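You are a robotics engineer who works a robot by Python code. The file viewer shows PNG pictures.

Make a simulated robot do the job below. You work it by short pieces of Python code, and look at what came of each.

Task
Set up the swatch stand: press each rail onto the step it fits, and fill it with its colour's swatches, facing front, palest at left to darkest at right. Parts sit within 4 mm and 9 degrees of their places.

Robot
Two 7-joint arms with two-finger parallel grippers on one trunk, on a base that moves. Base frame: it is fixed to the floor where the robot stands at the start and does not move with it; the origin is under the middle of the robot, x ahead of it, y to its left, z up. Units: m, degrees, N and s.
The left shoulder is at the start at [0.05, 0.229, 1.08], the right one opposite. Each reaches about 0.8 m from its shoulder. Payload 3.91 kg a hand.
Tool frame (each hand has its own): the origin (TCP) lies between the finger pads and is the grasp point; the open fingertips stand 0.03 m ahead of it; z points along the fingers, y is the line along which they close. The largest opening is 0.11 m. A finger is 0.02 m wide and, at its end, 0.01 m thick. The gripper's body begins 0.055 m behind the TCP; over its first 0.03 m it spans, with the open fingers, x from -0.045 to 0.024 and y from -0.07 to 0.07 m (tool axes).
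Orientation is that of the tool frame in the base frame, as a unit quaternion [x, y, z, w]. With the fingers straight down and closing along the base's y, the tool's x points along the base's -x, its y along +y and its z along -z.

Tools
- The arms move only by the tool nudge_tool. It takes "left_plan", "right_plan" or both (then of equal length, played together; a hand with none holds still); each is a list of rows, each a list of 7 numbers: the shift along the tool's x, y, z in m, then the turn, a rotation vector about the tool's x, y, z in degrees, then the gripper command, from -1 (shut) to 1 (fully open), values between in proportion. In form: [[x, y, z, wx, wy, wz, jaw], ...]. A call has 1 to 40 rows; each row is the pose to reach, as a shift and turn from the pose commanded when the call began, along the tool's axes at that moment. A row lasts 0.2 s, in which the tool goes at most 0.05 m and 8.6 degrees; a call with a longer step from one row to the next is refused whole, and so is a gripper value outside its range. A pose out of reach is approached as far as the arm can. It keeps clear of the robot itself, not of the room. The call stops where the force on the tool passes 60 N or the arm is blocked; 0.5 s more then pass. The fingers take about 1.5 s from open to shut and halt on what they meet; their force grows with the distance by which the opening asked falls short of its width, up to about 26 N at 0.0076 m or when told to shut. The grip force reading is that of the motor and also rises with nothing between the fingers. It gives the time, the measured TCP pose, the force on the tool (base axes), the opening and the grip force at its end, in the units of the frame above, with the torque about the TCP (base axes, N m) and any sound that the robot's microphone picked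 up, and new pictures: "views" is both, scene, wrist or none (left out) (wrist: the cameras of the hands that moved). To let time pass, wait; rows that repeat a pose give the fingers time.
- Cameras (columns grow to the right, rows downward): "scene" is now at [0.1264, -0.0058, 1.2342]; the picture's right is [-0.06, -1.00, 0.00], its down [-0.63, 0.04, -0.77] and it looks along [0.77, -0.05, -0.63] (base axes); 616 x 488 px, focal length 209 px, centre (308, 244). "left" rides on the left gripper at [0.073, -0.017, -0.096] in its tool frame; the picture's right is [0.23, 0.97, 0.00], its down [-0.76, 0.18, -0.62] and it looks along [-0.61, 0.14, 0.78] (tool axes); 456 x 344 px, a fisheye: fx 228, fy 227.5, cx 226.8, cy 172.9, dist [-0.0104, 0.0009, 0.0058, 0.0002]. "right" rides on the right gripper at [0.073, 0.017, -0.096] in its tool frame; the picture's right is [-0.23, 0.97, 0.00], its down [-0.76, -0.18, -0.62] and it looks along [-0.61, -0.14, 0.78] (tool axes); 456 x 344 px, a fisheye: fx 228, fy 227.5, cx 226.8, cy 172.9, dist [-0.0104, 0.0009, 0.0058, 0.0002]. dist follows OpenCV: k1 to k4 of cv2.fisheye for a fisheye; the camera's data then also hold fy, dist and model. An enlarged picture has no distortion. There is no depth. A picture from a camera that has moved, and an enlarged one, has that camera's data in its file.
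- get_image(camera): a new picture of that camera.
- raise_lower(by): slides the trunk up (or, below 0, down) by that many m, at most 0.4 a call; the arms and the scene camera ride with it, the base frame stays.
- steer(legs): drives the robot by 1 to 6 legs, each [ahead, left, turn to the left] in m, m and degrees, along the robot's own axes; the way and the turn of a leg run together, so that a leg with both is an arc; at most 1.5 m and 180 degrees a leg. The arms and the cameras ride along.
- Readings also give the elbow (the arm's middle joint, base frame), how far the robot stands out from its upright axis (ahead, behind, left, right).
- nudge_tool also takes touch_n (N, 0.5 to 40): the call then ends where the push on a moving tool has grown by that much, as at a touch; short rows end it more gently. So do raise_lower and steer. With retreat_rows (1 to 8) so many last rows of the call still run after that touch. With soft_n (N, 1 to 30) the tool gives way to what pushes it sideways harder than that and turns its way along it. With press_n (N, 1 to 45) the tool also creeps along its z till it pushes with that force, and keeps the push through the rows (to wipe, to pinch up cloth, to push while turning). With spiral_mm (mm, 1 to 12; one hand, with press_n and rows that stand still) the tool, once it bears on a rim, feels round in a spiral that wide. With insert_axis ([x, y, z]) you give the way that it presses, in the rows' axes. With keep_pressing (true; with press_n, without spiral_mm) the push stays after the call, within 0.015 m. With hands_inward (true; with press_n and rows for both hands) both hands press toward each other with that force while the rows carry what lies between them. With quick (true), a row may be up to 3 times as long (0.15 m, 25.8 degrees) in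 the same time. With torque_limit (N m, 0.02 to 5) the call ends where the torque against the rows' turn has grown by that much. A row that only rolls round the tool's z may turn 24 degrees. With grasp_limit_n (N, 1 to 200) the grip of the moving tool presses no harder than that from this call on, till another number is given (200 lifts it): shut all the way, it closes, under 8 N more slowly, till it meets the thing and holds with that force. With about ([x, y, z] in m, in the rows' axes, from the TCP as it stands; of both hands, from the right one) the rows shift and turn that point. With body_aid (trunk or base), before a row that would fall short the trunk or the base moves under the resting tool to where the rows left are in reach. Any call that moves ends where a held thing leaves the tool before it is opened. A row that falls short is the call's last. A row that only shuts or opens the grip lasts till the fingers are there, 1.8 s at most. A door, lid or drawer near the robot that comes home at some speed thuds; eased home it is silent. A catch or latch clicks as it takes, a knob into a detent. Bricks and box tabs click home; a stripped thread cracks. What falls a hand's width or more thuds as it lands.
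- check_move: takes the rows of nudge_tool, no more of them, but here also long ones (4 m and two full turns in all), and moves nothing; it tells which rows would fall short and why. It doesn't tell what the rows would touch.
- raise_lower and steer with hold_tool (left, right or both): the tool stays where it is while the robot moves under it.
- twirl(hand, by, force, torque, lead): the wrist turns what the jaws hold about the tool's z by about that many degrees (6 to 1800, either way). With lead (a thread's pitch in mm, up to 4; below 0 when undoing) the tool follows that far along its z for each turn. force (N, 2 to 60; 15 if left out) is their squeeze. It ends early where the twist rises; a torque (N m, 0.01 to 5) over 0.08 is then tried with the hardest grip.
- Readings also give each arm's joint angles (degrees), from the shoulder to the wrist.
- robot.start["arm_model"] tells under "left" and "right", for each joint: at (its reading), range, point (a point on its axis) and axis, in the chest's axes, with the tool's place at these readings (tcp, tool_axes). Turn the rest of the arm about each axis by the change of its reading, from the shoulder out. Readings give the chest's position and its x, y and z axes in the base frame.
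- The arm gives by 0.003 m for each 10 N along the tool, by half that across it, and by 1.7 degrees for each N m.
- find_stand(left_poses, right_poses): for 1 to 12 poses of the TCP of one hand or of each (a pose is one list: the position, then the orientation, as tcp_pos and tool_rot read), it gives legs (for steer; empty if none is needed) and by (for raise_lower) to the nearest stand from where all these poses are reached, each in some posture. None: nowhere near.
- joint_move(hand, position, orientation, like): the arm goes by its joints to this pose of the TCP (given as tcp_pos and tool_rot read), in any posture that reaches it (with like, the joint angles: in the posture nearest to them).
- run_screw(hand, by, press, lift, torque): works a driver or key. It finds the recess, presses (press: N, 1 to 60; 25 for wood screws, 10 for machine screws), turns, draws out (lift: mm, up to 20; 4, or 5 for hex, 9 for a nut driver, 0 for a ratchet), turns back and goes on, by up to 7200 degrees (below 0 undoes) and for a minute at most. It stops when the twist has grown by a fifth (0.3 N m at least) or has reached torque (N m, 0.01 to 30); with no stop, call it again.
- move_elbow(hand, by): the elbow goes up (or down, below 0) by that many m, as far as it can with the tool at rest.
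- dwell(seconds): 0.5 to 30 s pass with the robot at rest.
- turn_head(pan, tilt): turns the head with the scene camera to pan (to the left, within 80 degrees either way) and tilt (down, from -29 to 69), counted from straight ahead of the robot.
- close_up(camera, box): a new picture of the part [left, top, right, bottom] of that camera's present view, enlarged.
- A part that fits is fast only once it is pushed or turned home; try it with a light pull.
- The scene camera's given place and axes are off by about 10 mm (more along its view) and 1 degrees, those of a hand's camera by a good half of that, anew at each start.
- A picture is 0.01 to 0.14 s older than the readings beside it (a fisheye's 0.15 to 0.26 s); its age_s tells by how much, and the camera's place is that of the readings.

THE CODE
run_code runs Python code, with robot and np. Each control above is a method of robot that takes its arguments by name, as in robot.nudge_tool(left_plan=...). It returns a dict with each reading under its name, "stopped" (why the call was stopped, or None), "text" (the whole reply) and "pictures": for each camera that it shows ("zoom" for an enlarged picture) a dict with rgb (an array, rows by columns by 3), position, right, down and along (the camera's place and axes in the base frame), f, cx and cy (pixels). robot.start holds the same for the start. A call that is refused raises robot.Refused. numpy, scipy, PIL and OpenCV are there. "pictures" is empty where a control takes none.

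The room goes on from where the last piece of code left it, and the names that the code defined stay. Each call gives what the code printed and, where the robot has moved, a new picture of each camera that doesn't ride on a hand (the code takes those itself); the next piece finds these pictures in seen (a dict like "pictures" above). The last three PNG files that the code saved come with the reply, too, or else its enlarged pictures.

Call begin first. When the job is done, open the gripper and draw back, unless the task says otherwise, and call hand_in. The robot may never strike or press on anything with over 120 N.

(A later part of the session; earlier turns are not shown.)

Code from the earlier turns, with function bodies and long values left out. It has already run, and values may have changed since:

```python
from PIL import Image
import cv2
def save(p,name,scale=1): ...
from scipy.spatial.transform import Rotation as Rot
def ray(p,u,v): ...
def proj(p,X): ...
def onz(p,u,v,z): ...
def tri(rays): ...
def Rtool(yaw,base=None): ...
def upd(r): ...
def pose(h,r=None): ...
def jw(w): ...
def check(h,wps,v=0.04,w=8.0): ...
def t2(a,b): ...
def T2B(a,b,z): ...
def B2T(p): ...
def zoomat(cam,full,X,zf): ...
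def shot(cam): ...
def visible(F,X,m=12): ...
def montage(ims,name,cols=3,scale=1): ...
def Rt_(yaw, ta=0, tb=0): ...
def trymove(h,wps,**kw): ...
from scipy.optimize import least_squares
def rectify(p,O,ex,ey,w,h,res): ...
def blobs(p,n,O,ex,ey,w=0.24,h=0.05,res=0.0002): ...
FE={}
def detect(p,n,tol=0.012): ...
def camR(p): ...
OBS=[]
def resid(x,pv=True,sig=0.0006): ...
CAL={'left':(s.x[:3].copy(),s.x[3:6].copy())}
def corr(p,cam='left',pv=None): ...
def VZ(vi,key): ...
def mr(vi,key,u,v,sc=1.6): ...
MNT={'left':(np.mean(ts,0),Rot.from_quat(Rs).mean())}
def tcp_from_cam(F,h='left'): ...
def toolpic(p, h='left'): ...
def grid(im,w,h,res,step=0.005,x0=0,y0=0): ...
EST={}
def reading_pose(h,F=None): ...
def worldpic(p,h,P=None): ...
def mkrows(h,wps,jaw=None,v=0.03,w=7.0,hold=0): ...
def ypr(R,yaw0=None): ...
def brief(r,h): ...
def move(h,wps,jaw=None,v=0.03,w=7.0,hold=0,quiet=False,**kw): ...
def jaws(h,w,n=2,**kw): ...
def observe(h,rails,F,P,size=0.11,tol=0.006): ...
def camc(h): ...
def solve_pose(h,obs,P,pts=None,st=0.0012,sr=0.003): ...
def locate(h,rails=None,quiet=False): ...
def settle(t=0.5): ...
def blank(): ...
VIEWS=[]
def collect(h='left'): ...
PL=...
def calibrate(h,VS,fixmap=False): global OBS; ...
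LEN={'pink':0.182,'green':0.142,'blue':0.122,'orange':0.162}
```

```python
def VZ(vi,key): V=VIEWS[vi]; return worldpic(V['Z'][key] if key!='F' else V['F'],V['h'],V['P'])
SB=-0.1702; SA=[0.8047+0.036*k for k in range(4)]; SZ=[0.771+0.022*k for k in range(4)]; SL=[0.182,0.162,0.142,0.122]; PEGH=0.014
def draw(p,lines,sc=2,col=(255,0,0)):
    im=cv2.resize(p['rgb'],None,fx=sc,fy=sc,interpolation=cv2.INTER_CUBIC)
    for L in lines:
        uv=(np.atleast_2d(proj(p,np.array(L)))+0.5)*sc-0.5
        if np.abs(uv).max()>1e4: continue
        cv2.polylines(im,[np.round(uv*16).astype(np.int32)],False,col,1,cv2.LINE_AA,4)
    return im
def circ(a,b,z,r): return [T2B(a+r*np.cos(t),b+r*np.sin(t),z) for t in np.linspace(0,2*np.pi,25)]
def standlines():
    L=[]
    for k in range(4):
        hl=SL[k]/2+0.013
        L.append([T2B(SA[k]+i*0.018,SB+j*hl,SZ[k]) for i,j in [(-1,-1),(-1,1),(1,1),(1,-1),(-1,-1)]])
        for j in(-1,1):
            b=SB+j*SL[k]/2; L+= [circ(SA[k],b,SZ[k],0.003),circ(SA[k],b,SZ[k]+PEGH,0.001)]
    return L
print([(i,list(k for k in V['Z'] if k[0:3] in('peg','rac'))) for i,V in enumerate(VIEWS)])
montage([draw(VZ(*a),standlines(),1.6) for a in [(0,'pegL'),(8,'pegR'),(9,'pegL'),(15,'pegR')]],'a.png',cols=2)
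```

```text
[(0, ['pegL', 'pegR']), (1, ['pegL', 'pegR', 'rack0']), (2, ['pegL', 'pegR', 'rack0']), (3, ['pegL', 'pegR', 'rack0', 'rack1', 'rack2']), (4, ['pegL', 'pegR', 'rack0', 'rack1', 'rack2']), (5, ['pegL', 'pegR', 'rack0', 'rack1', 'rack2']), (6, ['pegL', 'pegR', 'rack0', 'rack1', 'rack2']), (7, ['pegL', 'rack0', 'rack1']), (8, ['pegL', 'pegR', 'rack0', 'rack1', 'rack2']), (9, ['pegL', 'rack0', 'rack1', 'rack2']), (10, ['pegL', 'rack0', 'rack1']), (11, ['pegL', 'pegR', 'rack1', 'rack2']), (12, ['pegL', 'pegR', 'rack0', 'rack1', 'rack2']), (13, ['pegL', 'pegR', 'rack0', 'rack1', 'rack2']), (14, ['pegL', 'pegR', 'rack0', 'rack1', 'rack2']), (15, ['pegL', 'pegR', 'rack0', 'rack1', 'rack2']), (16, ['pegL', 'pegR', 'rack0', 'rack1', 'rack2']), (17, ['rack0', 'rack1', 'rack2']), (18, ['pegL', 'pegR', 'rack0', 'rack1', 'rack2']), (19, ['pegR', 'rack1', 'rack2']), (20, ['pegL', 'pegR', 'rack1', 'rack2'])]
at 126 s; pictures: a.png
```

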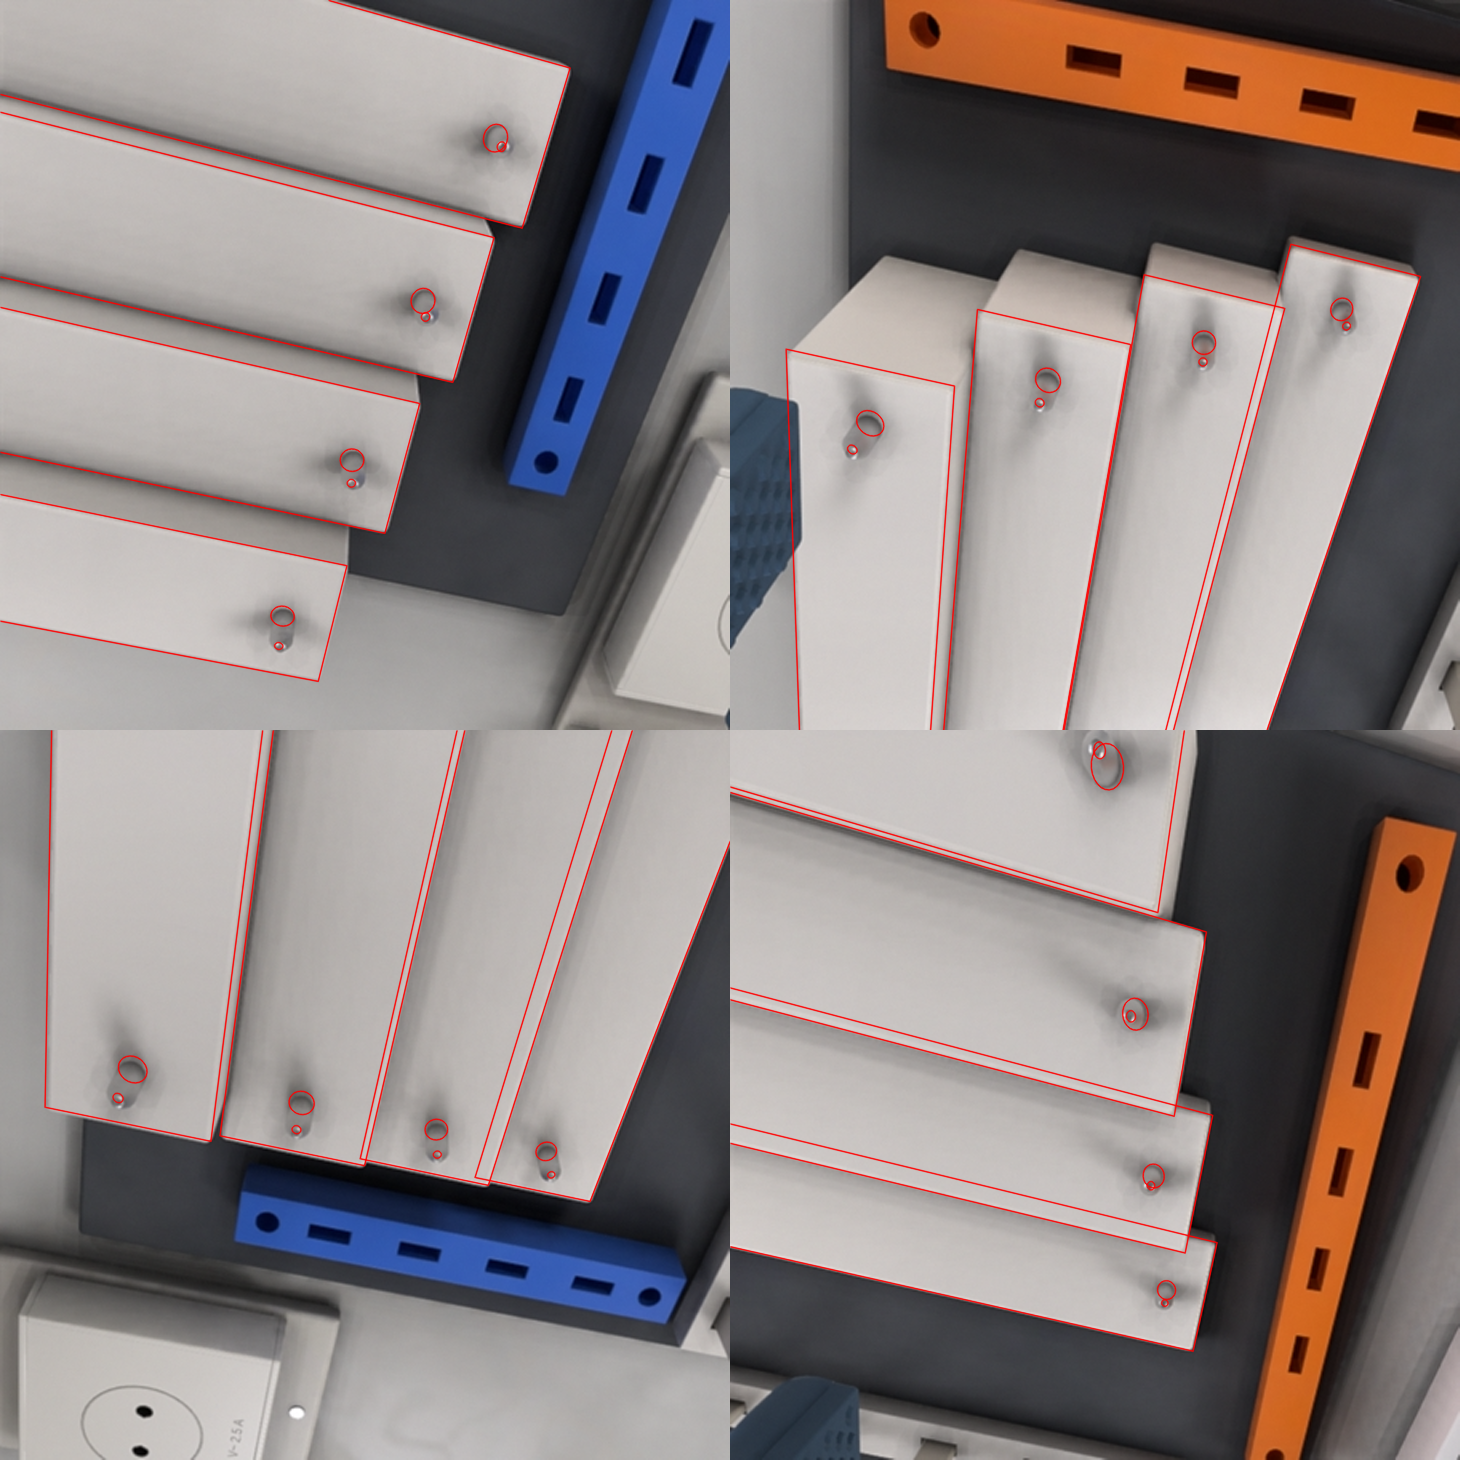

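```python
SB=-0.1698
EA=T2B(1,0,0);EB=T2B(0,1,0);EZ=np.array([0,0,1.])
def rg(p,O,ex,ey,w,h,res,x0=0,y0=0,step=0.005):
    im,_=rectify(p,O,ex,ey,w,h,res); return grid(im,w,h,res,step,x0,y0)
ims=[]
# green rail: top plane, and back face seen from behind
ims.append(rg(VZ(6,'green1'),T2B(0.620,-0.300,0.7762),-EB,-EA,0.06,0.04,0.0001))
ims.append(rg(VZ(8,'green1'),T2B(0.629,-0.300,0.766),-EB,-EZ,0.06,0.04,0.0001,y0=0.010))
ims.append(rg(VZ(9,'blue1'),T2B(0.77,-0.049,0.766),-EA,-EZ,0.06,0.04,0.0001,y0=0.010))
ims.append(rg(VZ(8,'blue1'),T2B(0.77,-0.049,0.766),-EA,-EZ,0.06,0.04,0.0001,y0=0.010))
montage(ims,'a.png',cols=2)
montage([VZ(*a) for a in [(3,'rack1'),(6,'rack2'),(7,'rack0'),(15,'rack2'),(16,'rack1'),(20,'rack2')]],'b.png',cols=3,scale=1.1)
```

```text
at 126 s; pictures: a.png, b.png
```

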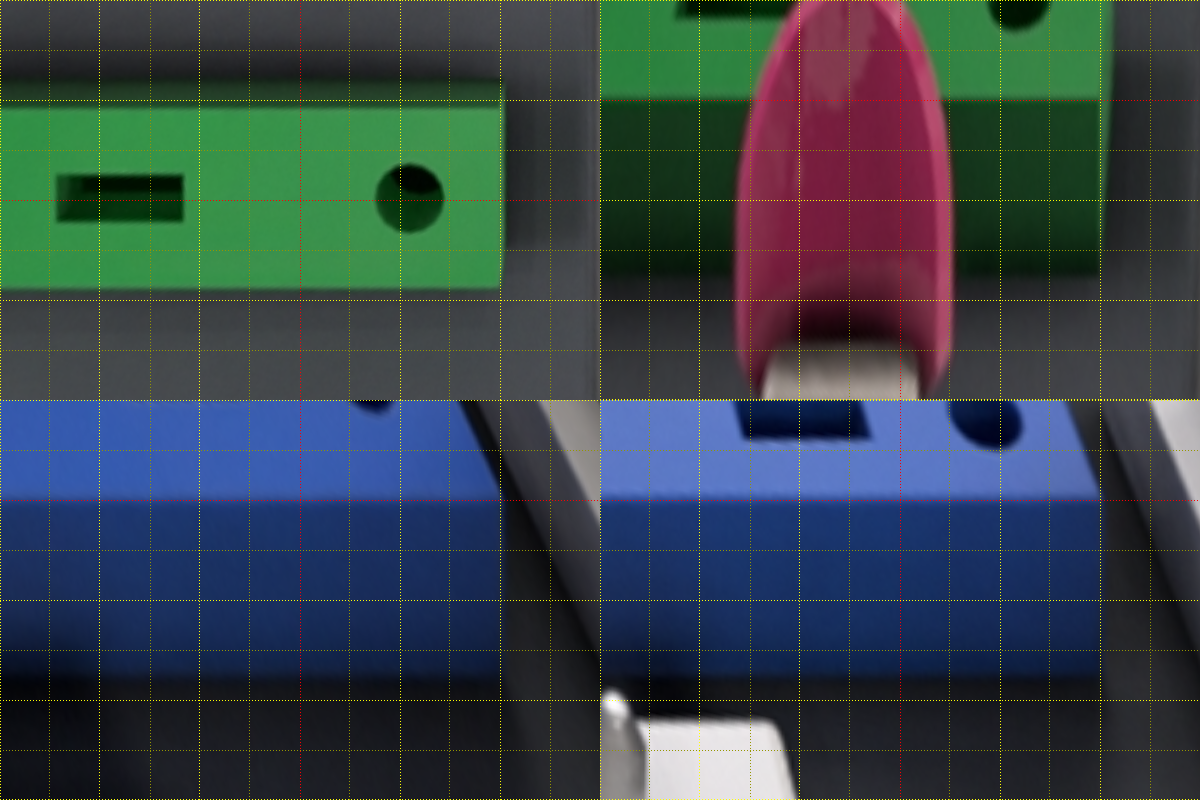

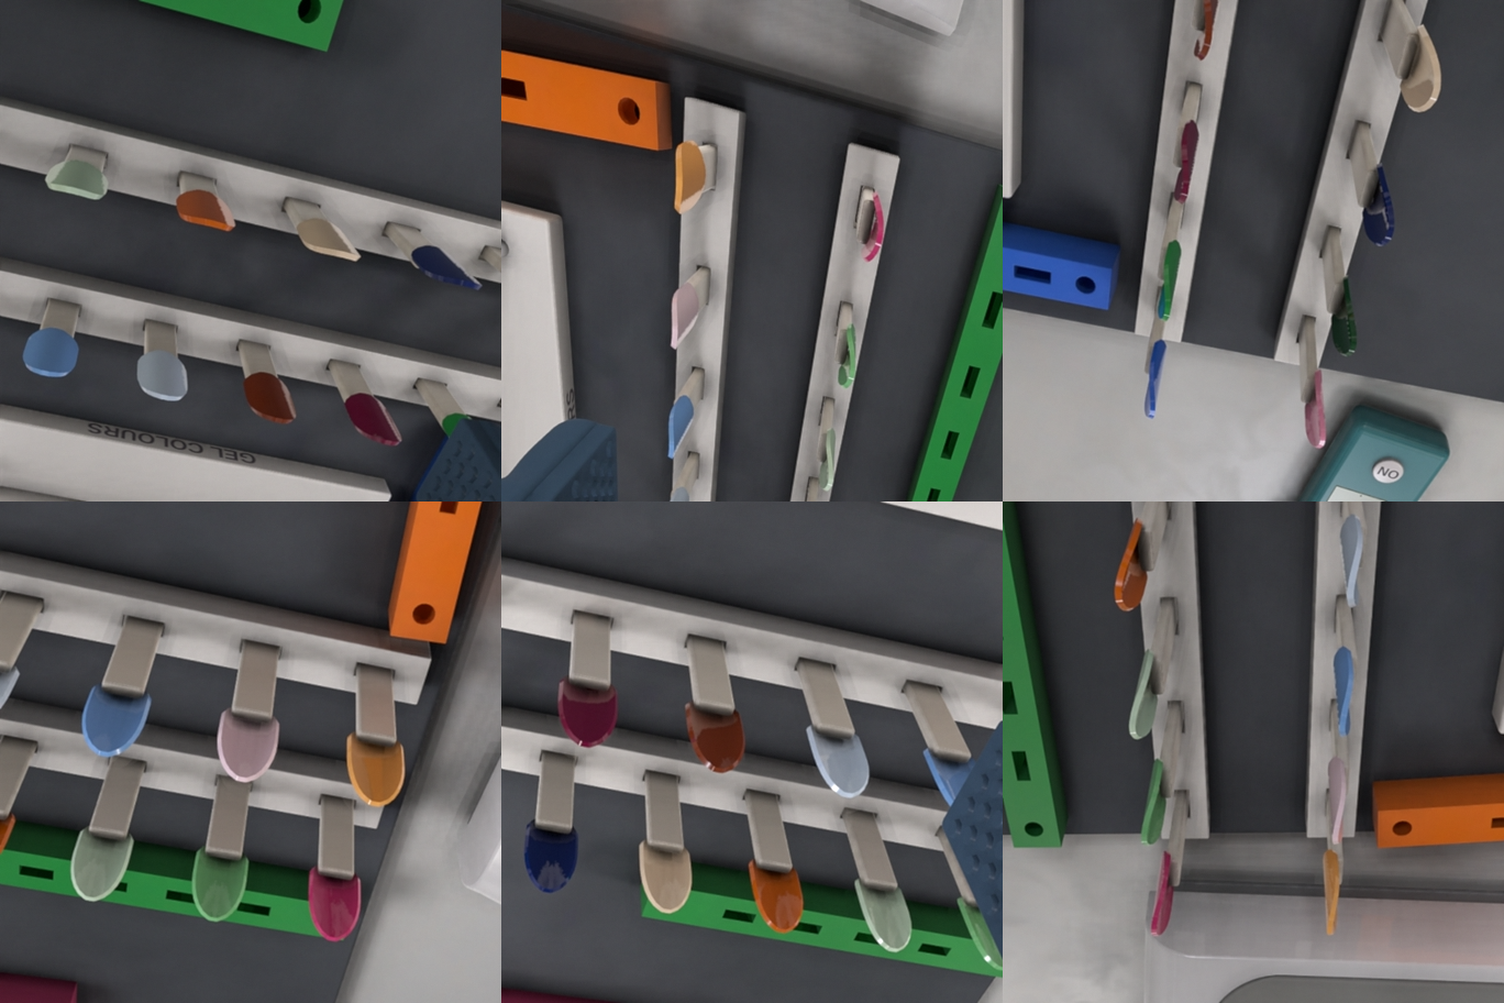

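```python
def loc(h,**kw): settle(); return locate(h,**kw)
def railpose(n,yaw0):
    f=FE[n]; c=f.mean(0); d=f[5]-f[0]; y=np.degrees(np.arctan2(d[1],d[0])); y=yaw0+((y-yaw0+90)%180-90); return c,y
move('left',[(T2B(0.75,-0.12,0.97),Rtool(180)),(T2B(0.80,-0.06,0.96),Rtool(90)),],jaw=jw(0.026),quiet=True)
c,y=railpose('blue',14); print(B2T(c),y)
move('left',[(c+[0,0,0.16],Rtool(y)),(c+[0,0,0.075],None)],hold=1,quiet=True)
loc('left')
move('left',[(c+[0,0,0.045],Rtool(y))],v=0.015,hold=1,quiet=True)
loc('left'); save(locate.F,'a.png',2)
```

```text
[ 0.8195 -0.04    0.776 ] 14.09536946030434
loc [ 0.8201 -0.0399  0.853 ] [14.16 -0.49  0.28] n 9 rms 0.32 sd mm [0.18 0.23 0.2 ] vs read [-0.1 -0.3  0.3] vs est [0.6 0.2 2. ]
loc [ 0.8195 -0.0415  0.8195] [14.14  0.13 -0.19] n 8 rms 0.52 sd mm [0.09 0.13 0.18] vs read [ 0.1 -0.1 -0.3] vs est [-0.1 -1.5 -1.5]
at 137 s; pictures: scene, a.png
```

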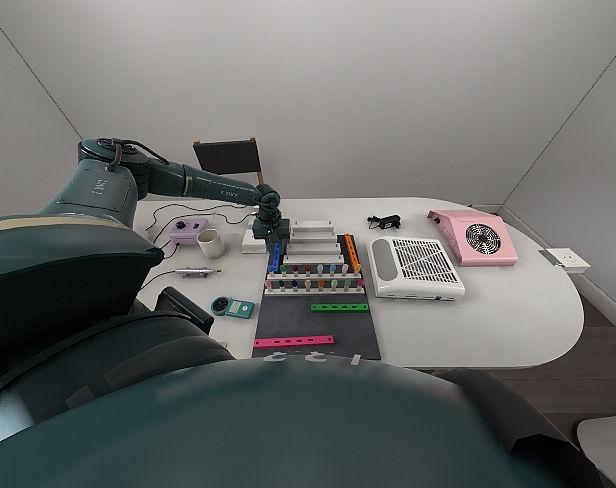

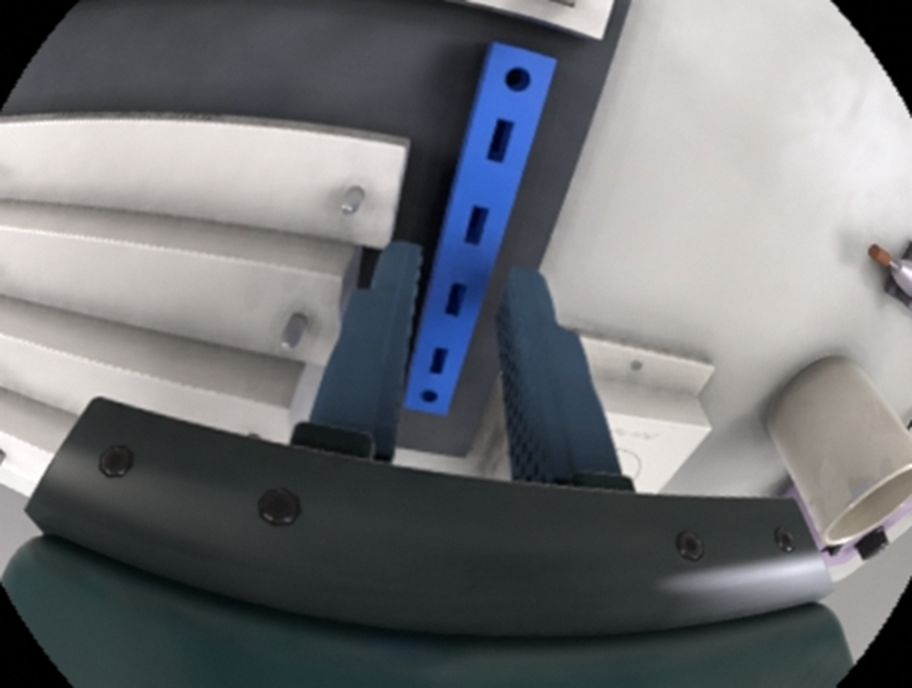

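```python
def servo(h,p,R,tol=0.0005,rtol=0.3,n=4,**kw):
    for i in range(n):
        move(h,[(p,R)],v=0.008,hold=1,quiet=True); loc(h,**kw)
        if np.linalg.norm(EST[h][0]-p)<tol and np.degrees((EST[h][1].inv()*R).magnitude())<rtol: break
servo('left',c+[0,0,0.023],Rtool(y),rails=['blue'])
r=jaws('left',0.0,n=2)
loc('left',rails=['orange']) 
p,R=EST['left']
r=move('left',[(p+[0,0,0.012],R)],v=0.004,hold=2)
settle(); F=shot('left'); save(F,'a.png',2)
```

```text
loc [ 0.8186 -0.0401  0.7983] [14.16  0.01 -0.21] n 6 rms 0.37 sd mm [0.05 0.08 0.18] vs read [0.4 0.  0.2] vs est [-1.  -0.  -0.7]
loc [ 0.8195 -0.0401  0.7988] [13.66  0.23  0.36] n 8 rms 0.58 sd mm [0.05 0.08 0.15] vs read [-0.1  0.1 -0.7] vs est [ 0.  -0.1 -0.2]
loc [ 0.8195 -0.04    0.7997] [14.11  0.27 -0.2 ] n 8 rms 0.68 sd mm [0.06 0.08 0.16] vs read [ 0.2 -0.8 -0.6] vs est [-0.1  0.   0.7]
loc [ 0.82   -0.0398  0.7987] [14.13 -0.32  0.3 ] n 8 rms 0.69 sd mm [0.05 0.08 0.15] vs read [ 0.7  0.2 -0.4] vs est [ 0.4  0.2 -0.3]
left t 142.5 | read [ 0.819  -0.0401  0.7993] [14.14 -0.43  0.28] F [-0.3  0.4 -0.8] T [-0.   -0.01  0.  ] open 0.0176 grip 26.4 | stop: None
locate: few features 0
left t 144.1 | read [ 0.8199 -0.0392  0.8109] [14.14 -0.43  0.28] F [-0.4 -0.   0.5] T [-0.03  0.04 -0.01] open 0.0176 grip 26.1 | stop: None
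at 145 s; pictures: scene, a.png
```

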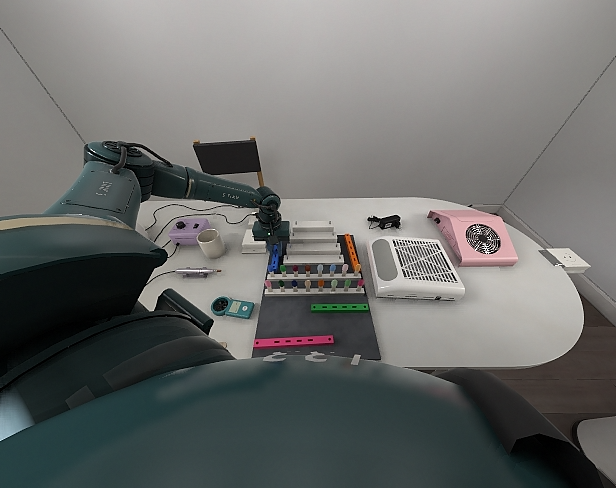

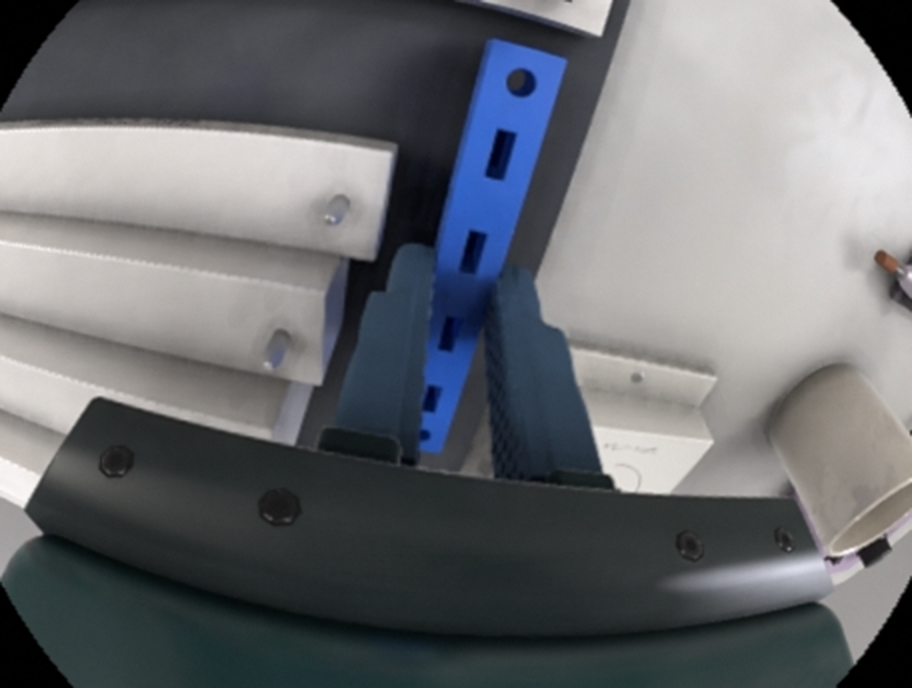

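```python
def railmodel(n): L=LEN[n]; return np.array([[x,0,0] for x in (L/2,0.042,0.014,-0.014,-0.042,-L/2)])
def inhand(h,n,guess):
    # guess: (t,R) of rail top-centre in tool frame (rail x along tool x, z down); returns refined
    t,Rr=guess; keep=FE[n].copy(); M=railmodel(n); Pn=(np.zeros(3),Rtool(0))
    FE[n]=Pn[1].apply(t+Rr.apply(M)); F=shot(h)
    obs,pics=observe(h,[n],F,Pn,size=0.09,tol=0.006); FE[n]=keep
    c=camc(h); J=[j for _,j,_ in obs]; D=np.array([d for _,_,d in obs])
    def f(x):
        d=t+x[3:]+(Rot.from_rotvec(x[:3])*Rr).apply(M[J])-c; d/=np.linalg.norm(d,axis=1)[:,None]
        return np.r_[((d-D)/0.0007).ravel(),x[:3]/[0.01,0.05,0.03],x[3:]/[0.003,0.001,0.003]]
    s=least_squares(f,np.zeros(6),x_scale=0.001,loss='soft_l1'); x=s.x
    out=(t+x[3:],Rot.from_rotvec(x[:3])*Rr); sd=np.sqrt(np.diag(np.linalg.inv(s.jac.T@s.jac)))
    print('inhand',n,J,'t mm',out[0]*1e3,'rot',out[1].as_rotvec(degrees=True),'rms',np.sqrt((f(x)[:-6]**2).mean()*3)*0.7,'sd',np.degrees(sd[:3]),sd[3:]*1e3); inhand.pics=pics
    return out
HELD={'blue'}
p,R=EST['left']
move('left',[([p[0],p[1],0.94],R)],v=0.02,quiet=True)
move('left',[(T2B(0.86,-0.12,0.94),Rtool(60)),(T2B(SA[3],SB,0.925),Rtool(104))],v=0.02,w=6,hold=1)
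loc('left'); IH=inhand('left','blue',(np.array([0,0,0.0228]),Rot.identity()))
save(locate.F,'a.png',2)
```

```text
left t 150.0 | read [ 0.9133 -0.1703  0.9242] [104.06  -0.09  -0.07] F [ 1.   0.3 -0.6] T [ 0.    0.01 -0.03] open 0.0176 grip 26.0 | stop: None
loc [ 0.9131 -0.1696  0.9243] [103.92   0.01  -0.1 ] n 16 rms 0.11 sd mm [0.18 0.33 0.66] vs read [-0.3 -0.2  0.2] vs est [ 0.4  0.2 -0.7]
inhand blue [0, 3, 1, 3] t mm [ 0.1827  0.0108 22.8186] rot [-0.     -0.5314  0.0037] rms 0.44335405008660705 sd [0.573  0.6046 0.1214] [0.1052 0.0768 0.2867]
at 151 s; pictures: scene, a.png
```

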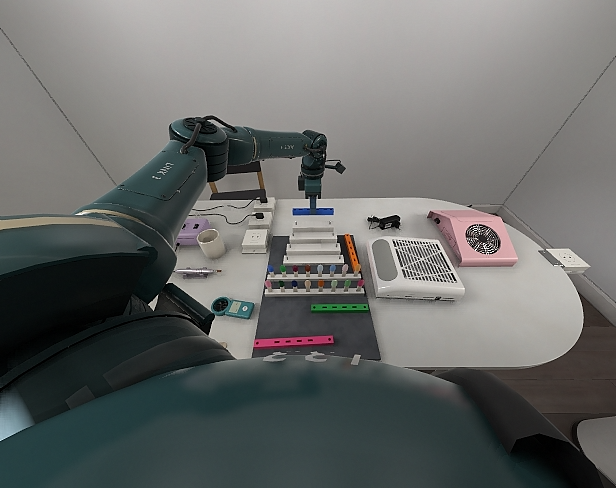

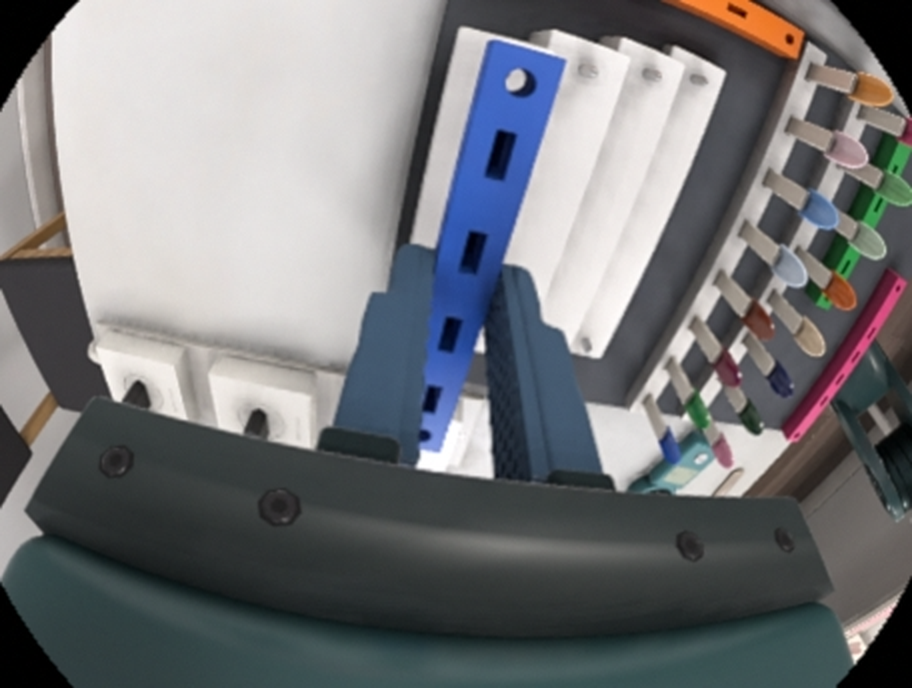

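```python
def headzoom(X,zf=6):
    SF=shot('scene'); return zoomat('scene',SF,np.array(X)+HOFF,zf)
HOFF=T2B(0.008,-0.014,0)
def railtarget(k,IH,dz):
    # TCP pose that puts the held rail dz above its seat on step k
    Rw=Rtool(104); R=Rw*IH[1].inv(); c=T2B(SA[k],SB,SZ[k]+0.018+dz); return c-R.apply(IH[0]),R
p,R=railtarget(3,IH,0.018)
servo('left',p,R,tol=0.0006,rtol=0.45,n=3)
Z=headzoom(T2B(SA[3],SB,0.85)); 
Zw=zoomat('left',worldpic(locate.F,'left'),T2B(SA[3],SB-0.055,0.86),4)
montage([Z,Zw],'a.png',cols=2,scale=1.3)
```

```text
loc [ 0.9121 -0.1687  0.8975] [104.4   -0.01  -0.62] n 16 rms 0.12 sd mm [0.14 0.24 0.55] vs read [-1.2 -0.5 -0.1] vs est [-0.7  0.8  1.6]
loc [ 0.9131 -0.1686  0.8953] [103.89  -0.02  -0.62] n 17 rms 0.12 sd mm [0.13 0.23 0.53] vs read [-0.2 -0.3 -0.5] vs est [ 0.4  0.8 -0.5]
loc [ 0.9122 -0.1703  0.8951] [103.87  -0.05  -0.62] n 16 rms 0.14 sd mm [0.14 0.24 0.54] vs read [-0.7 -0.5  0.3] vs est [-0.5 -0.9 -0.7]
at 154 s; pictures: scene, a.png
```

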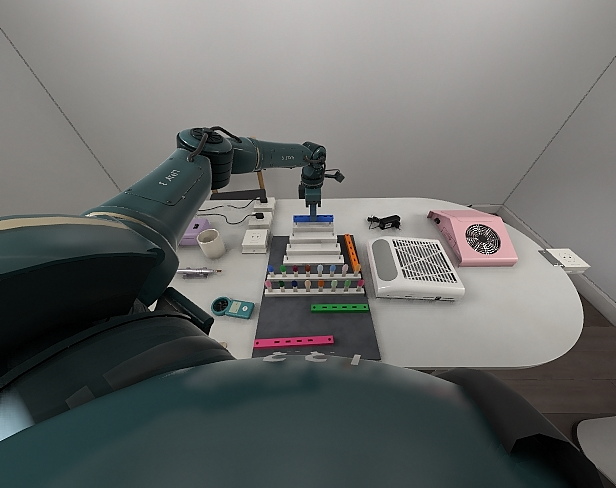

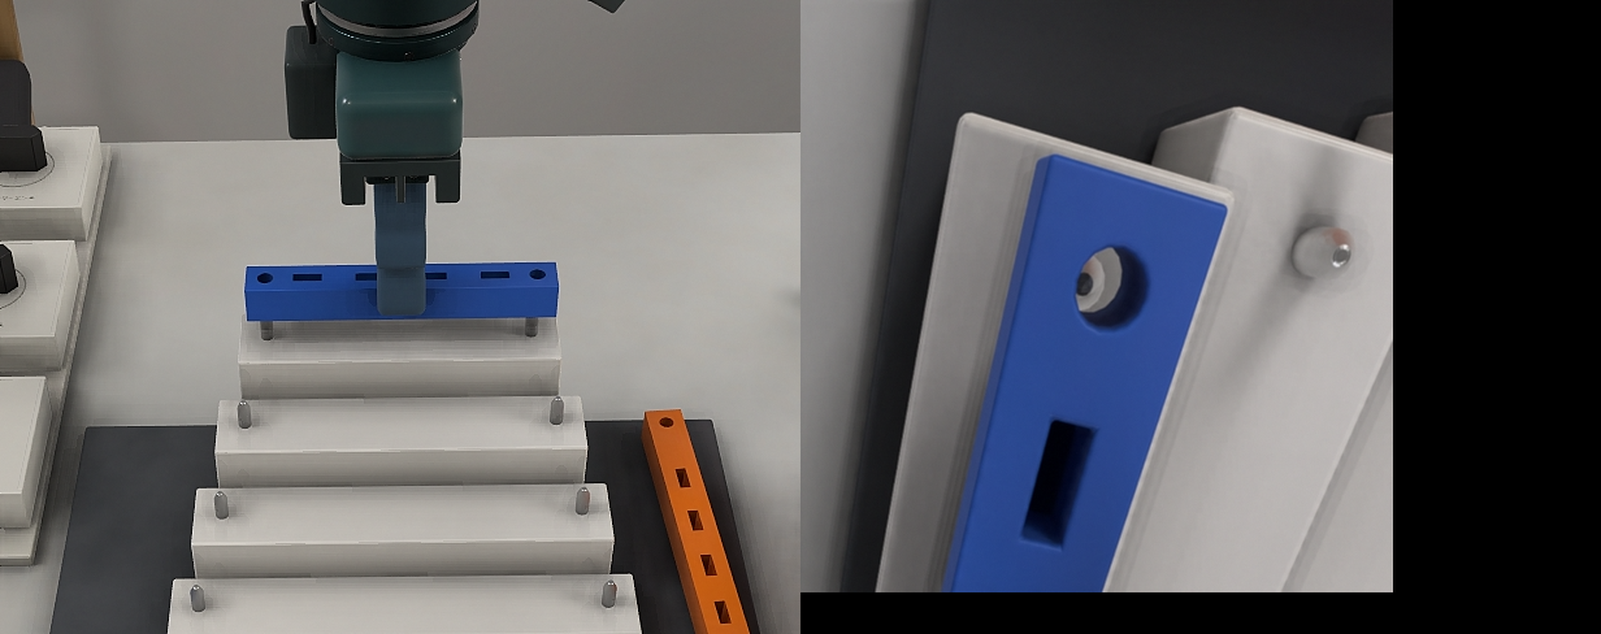

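```python
for dz in (0.013,0.010,0.007,0.004,0.002,0.0,-0.001):
    p,R=railtarget(3,IH,dz)
    r=move('left',[(p,EST['left'][1])],v=0.001,hold=3,touch_n=5,quiet=True)
    r2=settle(); print(dz,end=' '); brief(r2,'left')
    if r['stopped']: break
loc('left')
Z=headzoom(T2B(SA[3],SB,0.85)); 
Zw=zoomat('left',worldpic(locate.F,'left'),T2B(SA[3],SB-0.055,0.86),4)
montage([Z,Zw],'a.png',cols=2,scale=1.3)
```

```text
0.013 left t 156.5 | read [ 0.9132 -0.1704  0.8922] [103.81  -0.08  -0.64] F [ 1.3 -0.2 -0.7] T [0.01 0.04 0.03] open 0.0176 grip 25.7 | stop: None
0.01 left t 158.4 | read [ 0.9127 -0.1694  0.8877] [103.81  -0.08  -0.64] F [-0.1  1.7  0. ] T [0.02 0.04 0.  ] open 0.0176 grip 26.5 | stop: None
0.007 left t 160.3 | read [ 0.9137 -0.17    0.8865] [103.81  -0.08  -0.64] F [-0.   0.4 -0.9] T [ 0.02 -0.01  0.03] open 0.0176 grip 25.7 | stop: None
0.004 left t 162.3 | read [ 0.9141 -0.1699  0.8826] [104.06  -0.15  -0.55] F [-3.   0.  -0.8] T [0.02 0.12 0.08] open 0.0176 grip 26.0 | stop: None
0.002 left t 163.9 | read [ 0.9132 -0.1698  0.8805] [103.9   -0.15  -0.55] F [-0.5 -0.7 -0.8] T [0.03 0.01 0.03] open 0.0176 grip 26.1 | stop: None
0.0 left t 165.6 | read [ 0.9127 -0.1694  0.8782] [103.81  -0.38  -0.44] F [-3.7  0.7 -0.4] T [0.06 0.11 0.04] open 0.0176 grip 25.9 | stop: None
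-0.001 left t 167.1 | read [ 0.9127 -0.1694  0.8782] [103.9   -0.47  -0.51] F [-3.4  0.7  3.1] T [0.05 0.13 0.01] open 0.0176 grip 26.3 | stop: None
loc [ 0.9127 -0.1693  0.879 ] [103.94  -0.32  -0.51] n 16 rms 0.14 sd mm [0.12 0.22 0.55] vs read [-0.  -0.7  0.6] vs est [-0.   0.1  2.1]
at 168 s; pictures: scene, a.png
```

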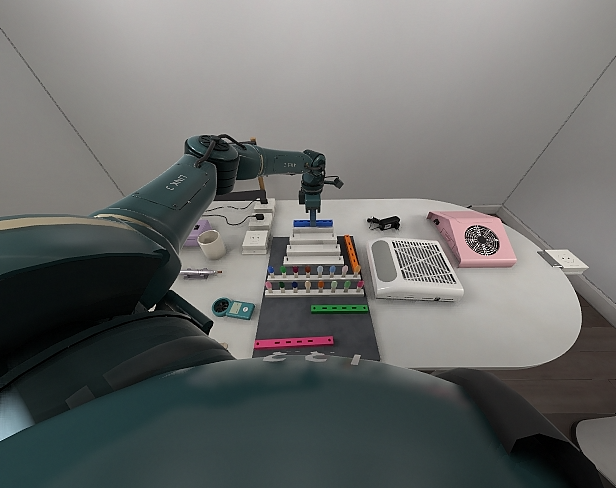

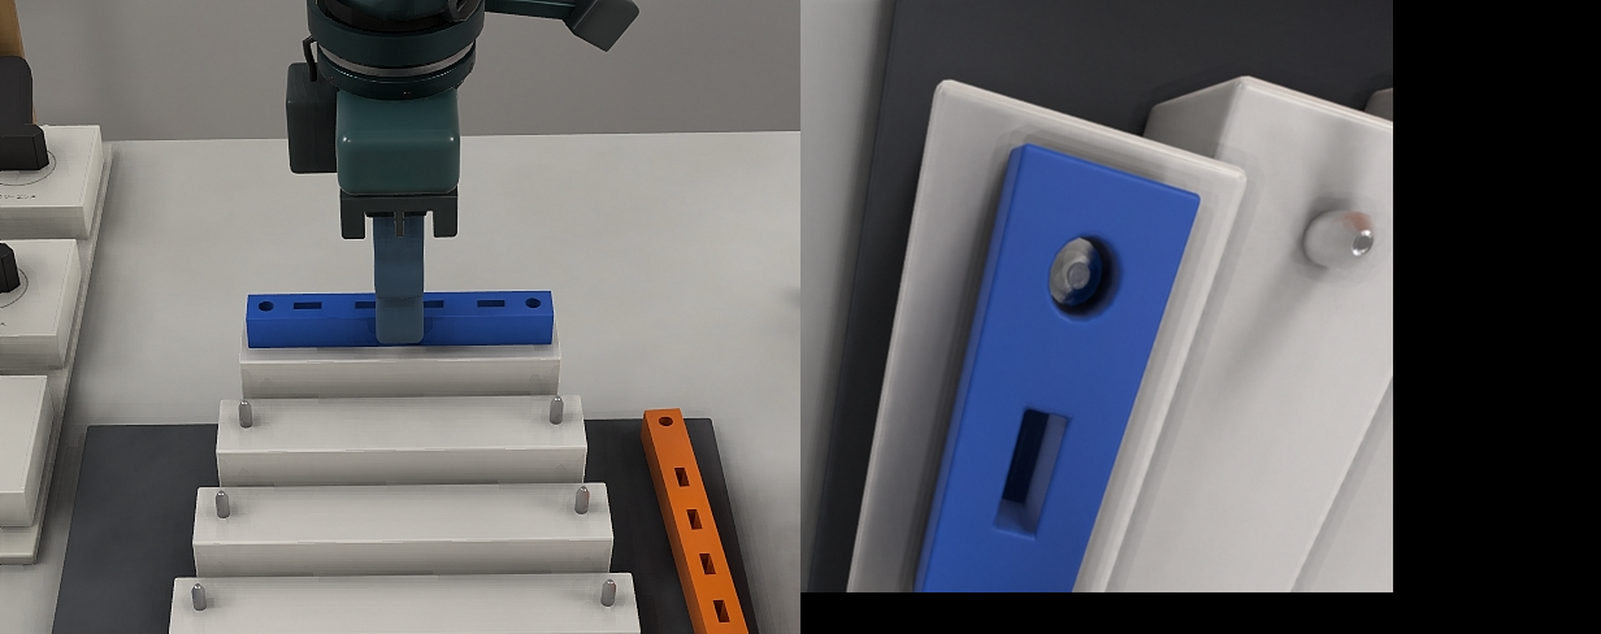

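```python
def rel(h,d,**kw):
    p,R=EST[h]; return move(h,[(p+T2B(*d),R)],**kw)
for i in range(5):
    p,R=EST['left']
    r=upd(robot.nudge_tool(left_plan=[[0,0,0.0005,0,0,0,-1],[0,0,0.001,0,0,0,-1]]+[[0,0,0.001,0,0,0,-1]]*3)); brief(r,'left')
    if r['left_force'][2]>18: break
print(r['text']); blank()
```

```text
left t 168.7 | read [ 0.9128 -0.1695  0.8782] [103.9   -0.47  -0.51] F [-3.1  1.8  3.5] T [ 0.06  0.15 -0.01] open 0.0176 grip 26.3 | stop: None
left t 169.8 | read [ 0.9128 -0.1695  0.8782] [103.97  -0.47  -0.51] F [-3.3  3.4  7.5] T [ 0.12  0.23 -0.02] open 0.0176 grip 25.8 | stop: None
left t 170.9 | read [ 0.9128 -0.1696  0.8782] [103.97  -0.47  -0.51] F [-3.4  2.6  8.4] T [0.13 0.2  0.02] open 0.0176 grip 25.6 | stop: None
left t 172.0 | read [ 0.9128 -0.1695  0.8782] [103.9   -0.47  -0.51] F [-4.5  2.3 10.6] T [0.14 0.23 0.03] open 0.0176 grip 26.0 | stop: None
left t 173.1 | read [ 0.9128 -0.1696  0.8782] [103.9   -0.31  -0.53] F [-4.5  1.8 12. ] T [0.11 0.23 0.  ] open 0.0176 grip 25.7 | stop: None
time_s: 173.1
left_tcp_pos: [0.9267, 0.0563, 0.8782]
left_tool_rot: [0.787, -0.616, 0.002, 0.005]
left_force: [-4.8, 0.7, 12.0]
left_mean force: [-4.46, 0.56, 12.0]
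left_wrist_torque: [0.05, 0.25, 0.0]
left_opening: 0.0176
left_grip_force: 25.7
left_joint angles: [87.4, 35.1, -112.3, 48.8, -74.8, 70.8, -46.5]
left_elbow: [0.6725, 0.1825, 1.1589]
right_tcp_pos: [0.5357, -0.3949, 1.2083]
right_tool_rot: [0.157, 0.988, 0.0, 0.001]
right_force: [0.3, 0.6, -0.5]
right_mean force: [0.02, -0.16, -0.06]
right_wrist_torque: [0.0, 0.01, -0.02]
right_opening: 0.11
right_grip_force: 0.1
right_joint angles: [113.3, 48.3, -75.9, 109.6, -63.0, 113.0, -111.1]
right_elbow: [0.3515, -0.5956, 1.2701]
left joints allow a turn about the tool's z of: [120.0, -220.0]
trunk travel left (down, up): [-0.398, 0.105]
robot x, y, heading: [0.2512, -0.0926, -18.0]
stands out: [0.675, 0.295, 0.458, 0.514]
chest position: [0.2501, -0.0914, 1.1801]
chest axes: [[0.9508, -0.3098, 0.0016], [0.3098, 0.9508, 0.0008], [-0.0018, -0.0002, 1.0]]
head pan, tilt: [32.1, 45.0]
stops so far: 1
at 173 s; pictures: scene, z.png
```

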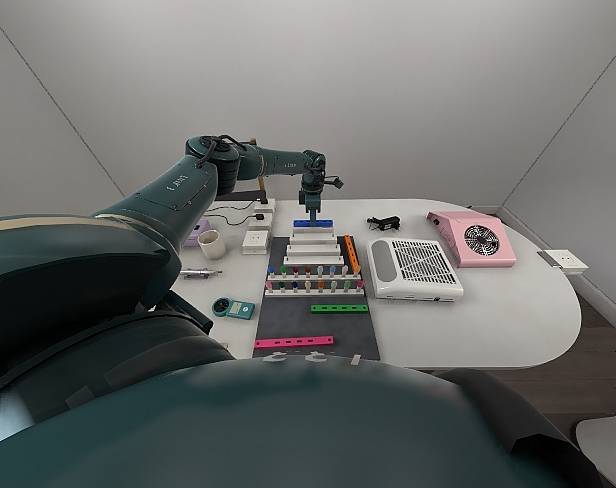

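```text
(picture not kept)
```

```python
n=5
for i in range(4):
    r=upd(robot.nudge_tool(left_plan=[[0,0,0.001,0,0,0,-1],[0,0,0.002,0,0,0,-1]]+[[0,0,0.002,0,0,0,-1]]*3)); brief(r,'left'); n+=2
    if r['left_force'][2]>24: break
r=upd(robot.nudge_tool(left_plan=[[0,0,-0.001*k,0,0,0,-1] for k in range(1,n+2)]+[[0,0,-0.001*(n+1),0,0,0,-1]]*3)); brief(r,'left')
for i in range(2):
    r=upd(robot.nudge_tool(left_plan=[[0,0,-0.001,0,0,0,-1]]+[[0,0,-0.0015,0,0,0,-1]]*4)); brief(r,'left')
    if r['left_force'][2]<-3: break
EST['left']=pose('left')
loc('left'); IH2=inhand('left','blue',IH)
Z=headzoom(T2B(SA[3],SB,0.85)); save(Z,'a.png',1.5)
```

```text
left t 174.2 | read [ 0.9128 -0.1696  0.8782] [103.9   -0.31  -0.53] F [-4.3  2.  14.1] T [ 0.17  0.25 -0.01] open 0.0176 grip 26.5 | stop: None
left t 175.3 | read [ 0.9128 -0.1696  0.8782] [103.97   0.01  -0.57] F [-4.7  2.9 16.9] T [0.2  0.21 0.  ] open 0.0176 grip 26.4 | stop: None
left t 176.4 | read [ 0.9129 -0.1696  0.8782] [103.97   0.01  -0.57] F [-5.3  4.2 20.9] T [ 0.22  0.21 -0.02] open 0.0176 grip 26.4 | stop: None
left t 177.5 | read [ 0.9128 -0.1696  0.8781] [104.06   0.17  -0.59] F [-5.3  3.9 24. ] T [0.19 0.17 0.02] open 0.0176 grip 26.0 | stop: None
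left t 181.0 | read [ 0.9129 -0.1696  0.8781] [103.97   0.08  -0.66] F [-1.  -0.   2.3] T [-0.03 -0.05  0.02] open 0.0176 grip 26.1 | stop: None
left t 182.1 | read [ 0.9128 -0.1696  0.8781] [103.97   0.08  -0.66] F [-0.5 -3.4 -3.9] T [-0.05 -0.08  0.06] open 0.0176 grip 26.3 | stop: None
loc [ 0.9126 -0.1694  0.8788] [103.95   0.06  -0.72] n 16 rms 0.15 sd mm [0.12 0.22 0.54] vs read [-0.   0.2  0.6] vs est [-0.2  0.2  0.7]
inhand blue [0, 1, 3] t mm [ 0.182   0.0104 22.6243] rot [ 0.0001 -1.1441  0.0526] rms 0.2522616899809794 sd [0.573  0.6154 0.1311] [0.1002 0.0862 0.2859]
at 183 s; pictures: scene, a.png
```

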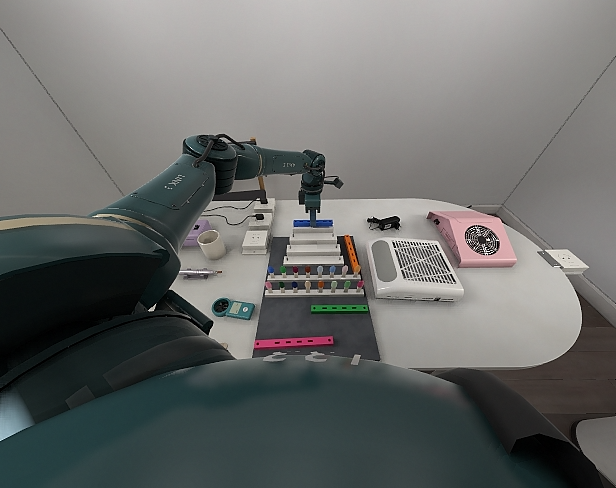

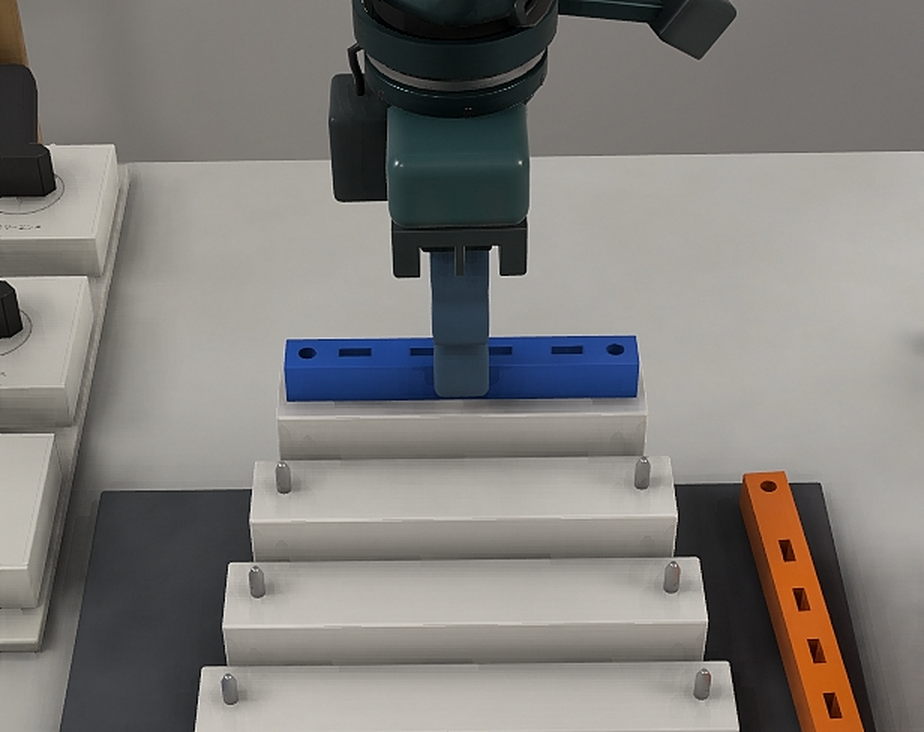

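```python
r=upd(robot.nudge_tool(left_plan=[[0,0,0.001,0,0,0,-1]]*3)); brief(r,'left'); EST['left']=pose('left')
r=jaws('left',0.026)
r=move('left',[(T2B(SA[3],SB-0.02,0.95),Rtool(104))],v=0.012,jaw=jw(0.026),hold=1,quiet=True) if False else rel('left',(0,0,0.03),v=0.01)
r=move('left',[(T2B(SA[3]-0.03,SB-0.04,0.97),Rtool(104))],jaw=1,hold=1,quiet=True)
def measure_rail(h,n,guess,z=None):
    FE[n]=guess.copy(); F=locate.F; obs,pics=observe(h,[n],F,EST[h],tol=0.007); c=camc(h); P=EST[h]
    J=[j for _,j,_ in obs]; D=np.array([d for _,_,d in obs]); M0=guess.mean(0)
    def f(x):
        X=M0+x[3:]+Rot.from_rotvec(x[:3]).apply(guess[J]-M0); d=P[1].inv().apply(X-P[0])-c; d/=np.linalg.norm(d,axis=1)[:,None]
        return np.r_[((d-D)/0.0005).ravel(),x[:3]/0.05,x[3:]/0.005]
    s=least_squares(f,np.zeros(6),x_scale=0.001,loss='soft_l1'); x=s.x
    FE[n]=M0+x[3:]+Rot.from_rotvec(x[:3]).apply(guess-M0)
    print(n,len(J),'ends',B2T(FE[n][0]),B2T(FE[n][5]),'centre',B2T(FE[n].mean(0)),'rms',np.sqrt((f(x)[:-6]**2).mean()*3)*0.5); return obs
def seat(k,n): return np.array([T2B(SA[k],SB+x[0],SZ[k]+0.018) for x in railmodel(n)])
loc('left'); measure_rail('left','blue',seat(3,'blue')); save(locate.F,'a.png',2)
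```

```text
left t 183.3 | read [ 0.9129 -0.1696  0.8781] [103.97   0.08  -0.66] F [-1.2 -0.   0.5] T [-0.05 -0.06  0.  ] open 0.0176 grip 26.1 | stop: None
left t 184.1 | read [ 0.9132 -0.1693  0.8782] [104.06   0.08  -0.66] F [0.4 0.  0.7] T [-0.   -0.02 -0.02] open 0.0264 grip 0.0 | stop: None
left t 185.1 | read [ 0.9133 -0.1689  0.9088] [104.06   0.08  -0.66] F [ 0.  -0.4  0.2] T [-0.01 -0.03 -0.01] open 0.0264 grip 0.1 | stop: None
loc [ 0.882  -0.209   0.9709] [103.99  -0.18   0.2 ] n 21 rms 0.15 sd mm [0.21 0.3  0.43] vs read [-0.2  0.1  0.8] vs est [-0.7  0.8  0.9]
blue 9 ends [ 0.9129 -0.1087  0.8559] [ 0.9126 -0.2307  0.8557] centre [ 0.9128 -0.1697  0.8558] rms 0.21567798897337861
at 187 s; pictures: scene, a.png
```

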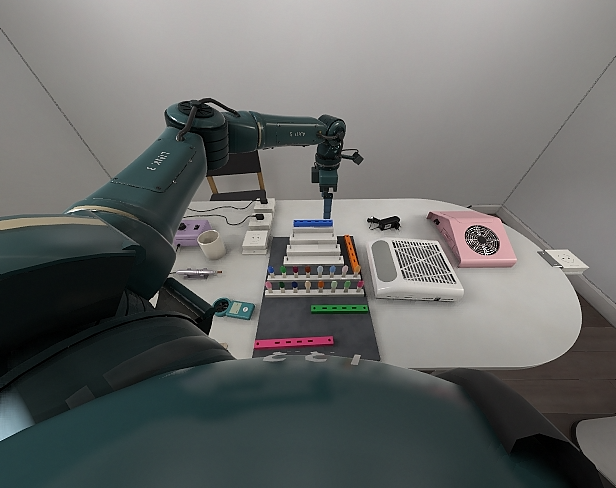

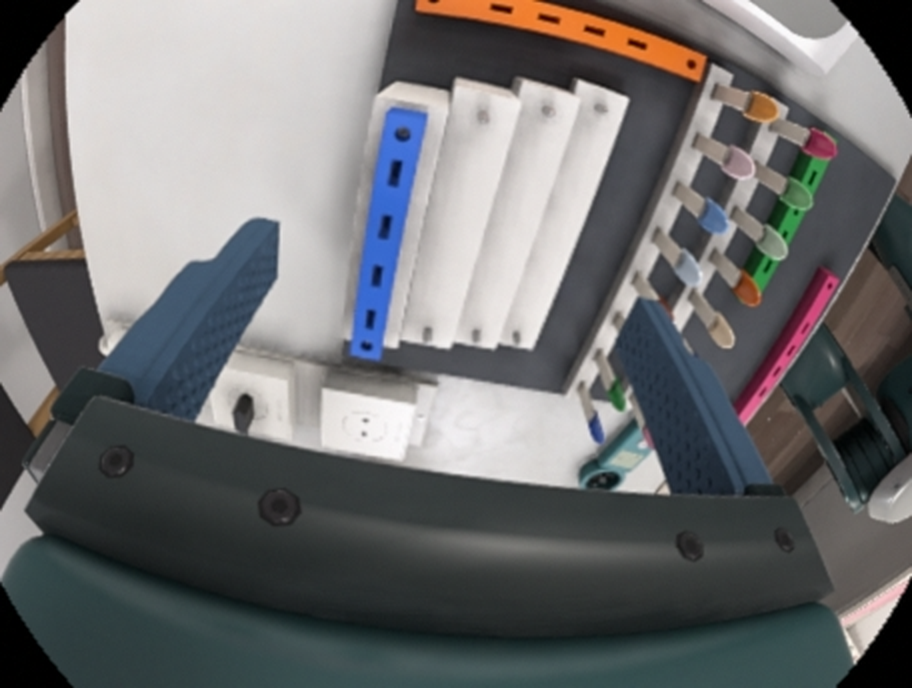

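```python
HELD=set(); SZ=[0.772+0.022*k for k in range(4)]
def mr(vi,key,u,v,sc=1.1): return ray(VZ(vi,key),(u%(456*sc))/sc,(v%(456*sc))/sc)
print('rack2 BR',B2T(tri([mr(6,'rack2',686,98),mr(15,'rack2',431,660),mr(20,'rack2',1354,837)])[0]))
print('rack2 FR',B2T(tri([mr(6,'rack2',745,112),mr(15,'rack2',421,703),mr(20,'rack2',1307,837)])[0]))
print('rack1 BR',B2T(tri([mr(6,'rack2',849,144),mr(20,'rack2',1208,838)])[0]))
print('rack1 FR',B2T(tri([mr(6,'rack2',899,156),mr(15,'rack2',377,827)])[0]))
print('orange tip',B2T(tri([mr(6,'rack2',681,196),mr(15,'rack2',377,805),mr(20,'rack2',1331,933)])[0]))
print('pink tip',B2T(tri([mr(6,'rack2',877,250),mr(15,'rack2',335,939),mr(20,'rack2',1157,934)])[0]))
Zb=zoomat('left',worldpic(locate.F,'left'),T2B(SA[3],SB-0.06,0.845),6)
save(Zb,'a.png',1.6)
```

```text
rack2 BR [ 0.7392 -0.3196  0.7724]
rack2 FR [ 0.7212 -0.321   0.7702]
rack1 BR [ 0.6844 -0.3196  0.7722]
rack1 FR [ 0.6671 -0.3201  0.7716]
orange tip [ 0.7249 -0.3021  0.8379]
pink tip [ 0.671  -0.3019  0.8383]
at 187 s; pictures: a.png
```

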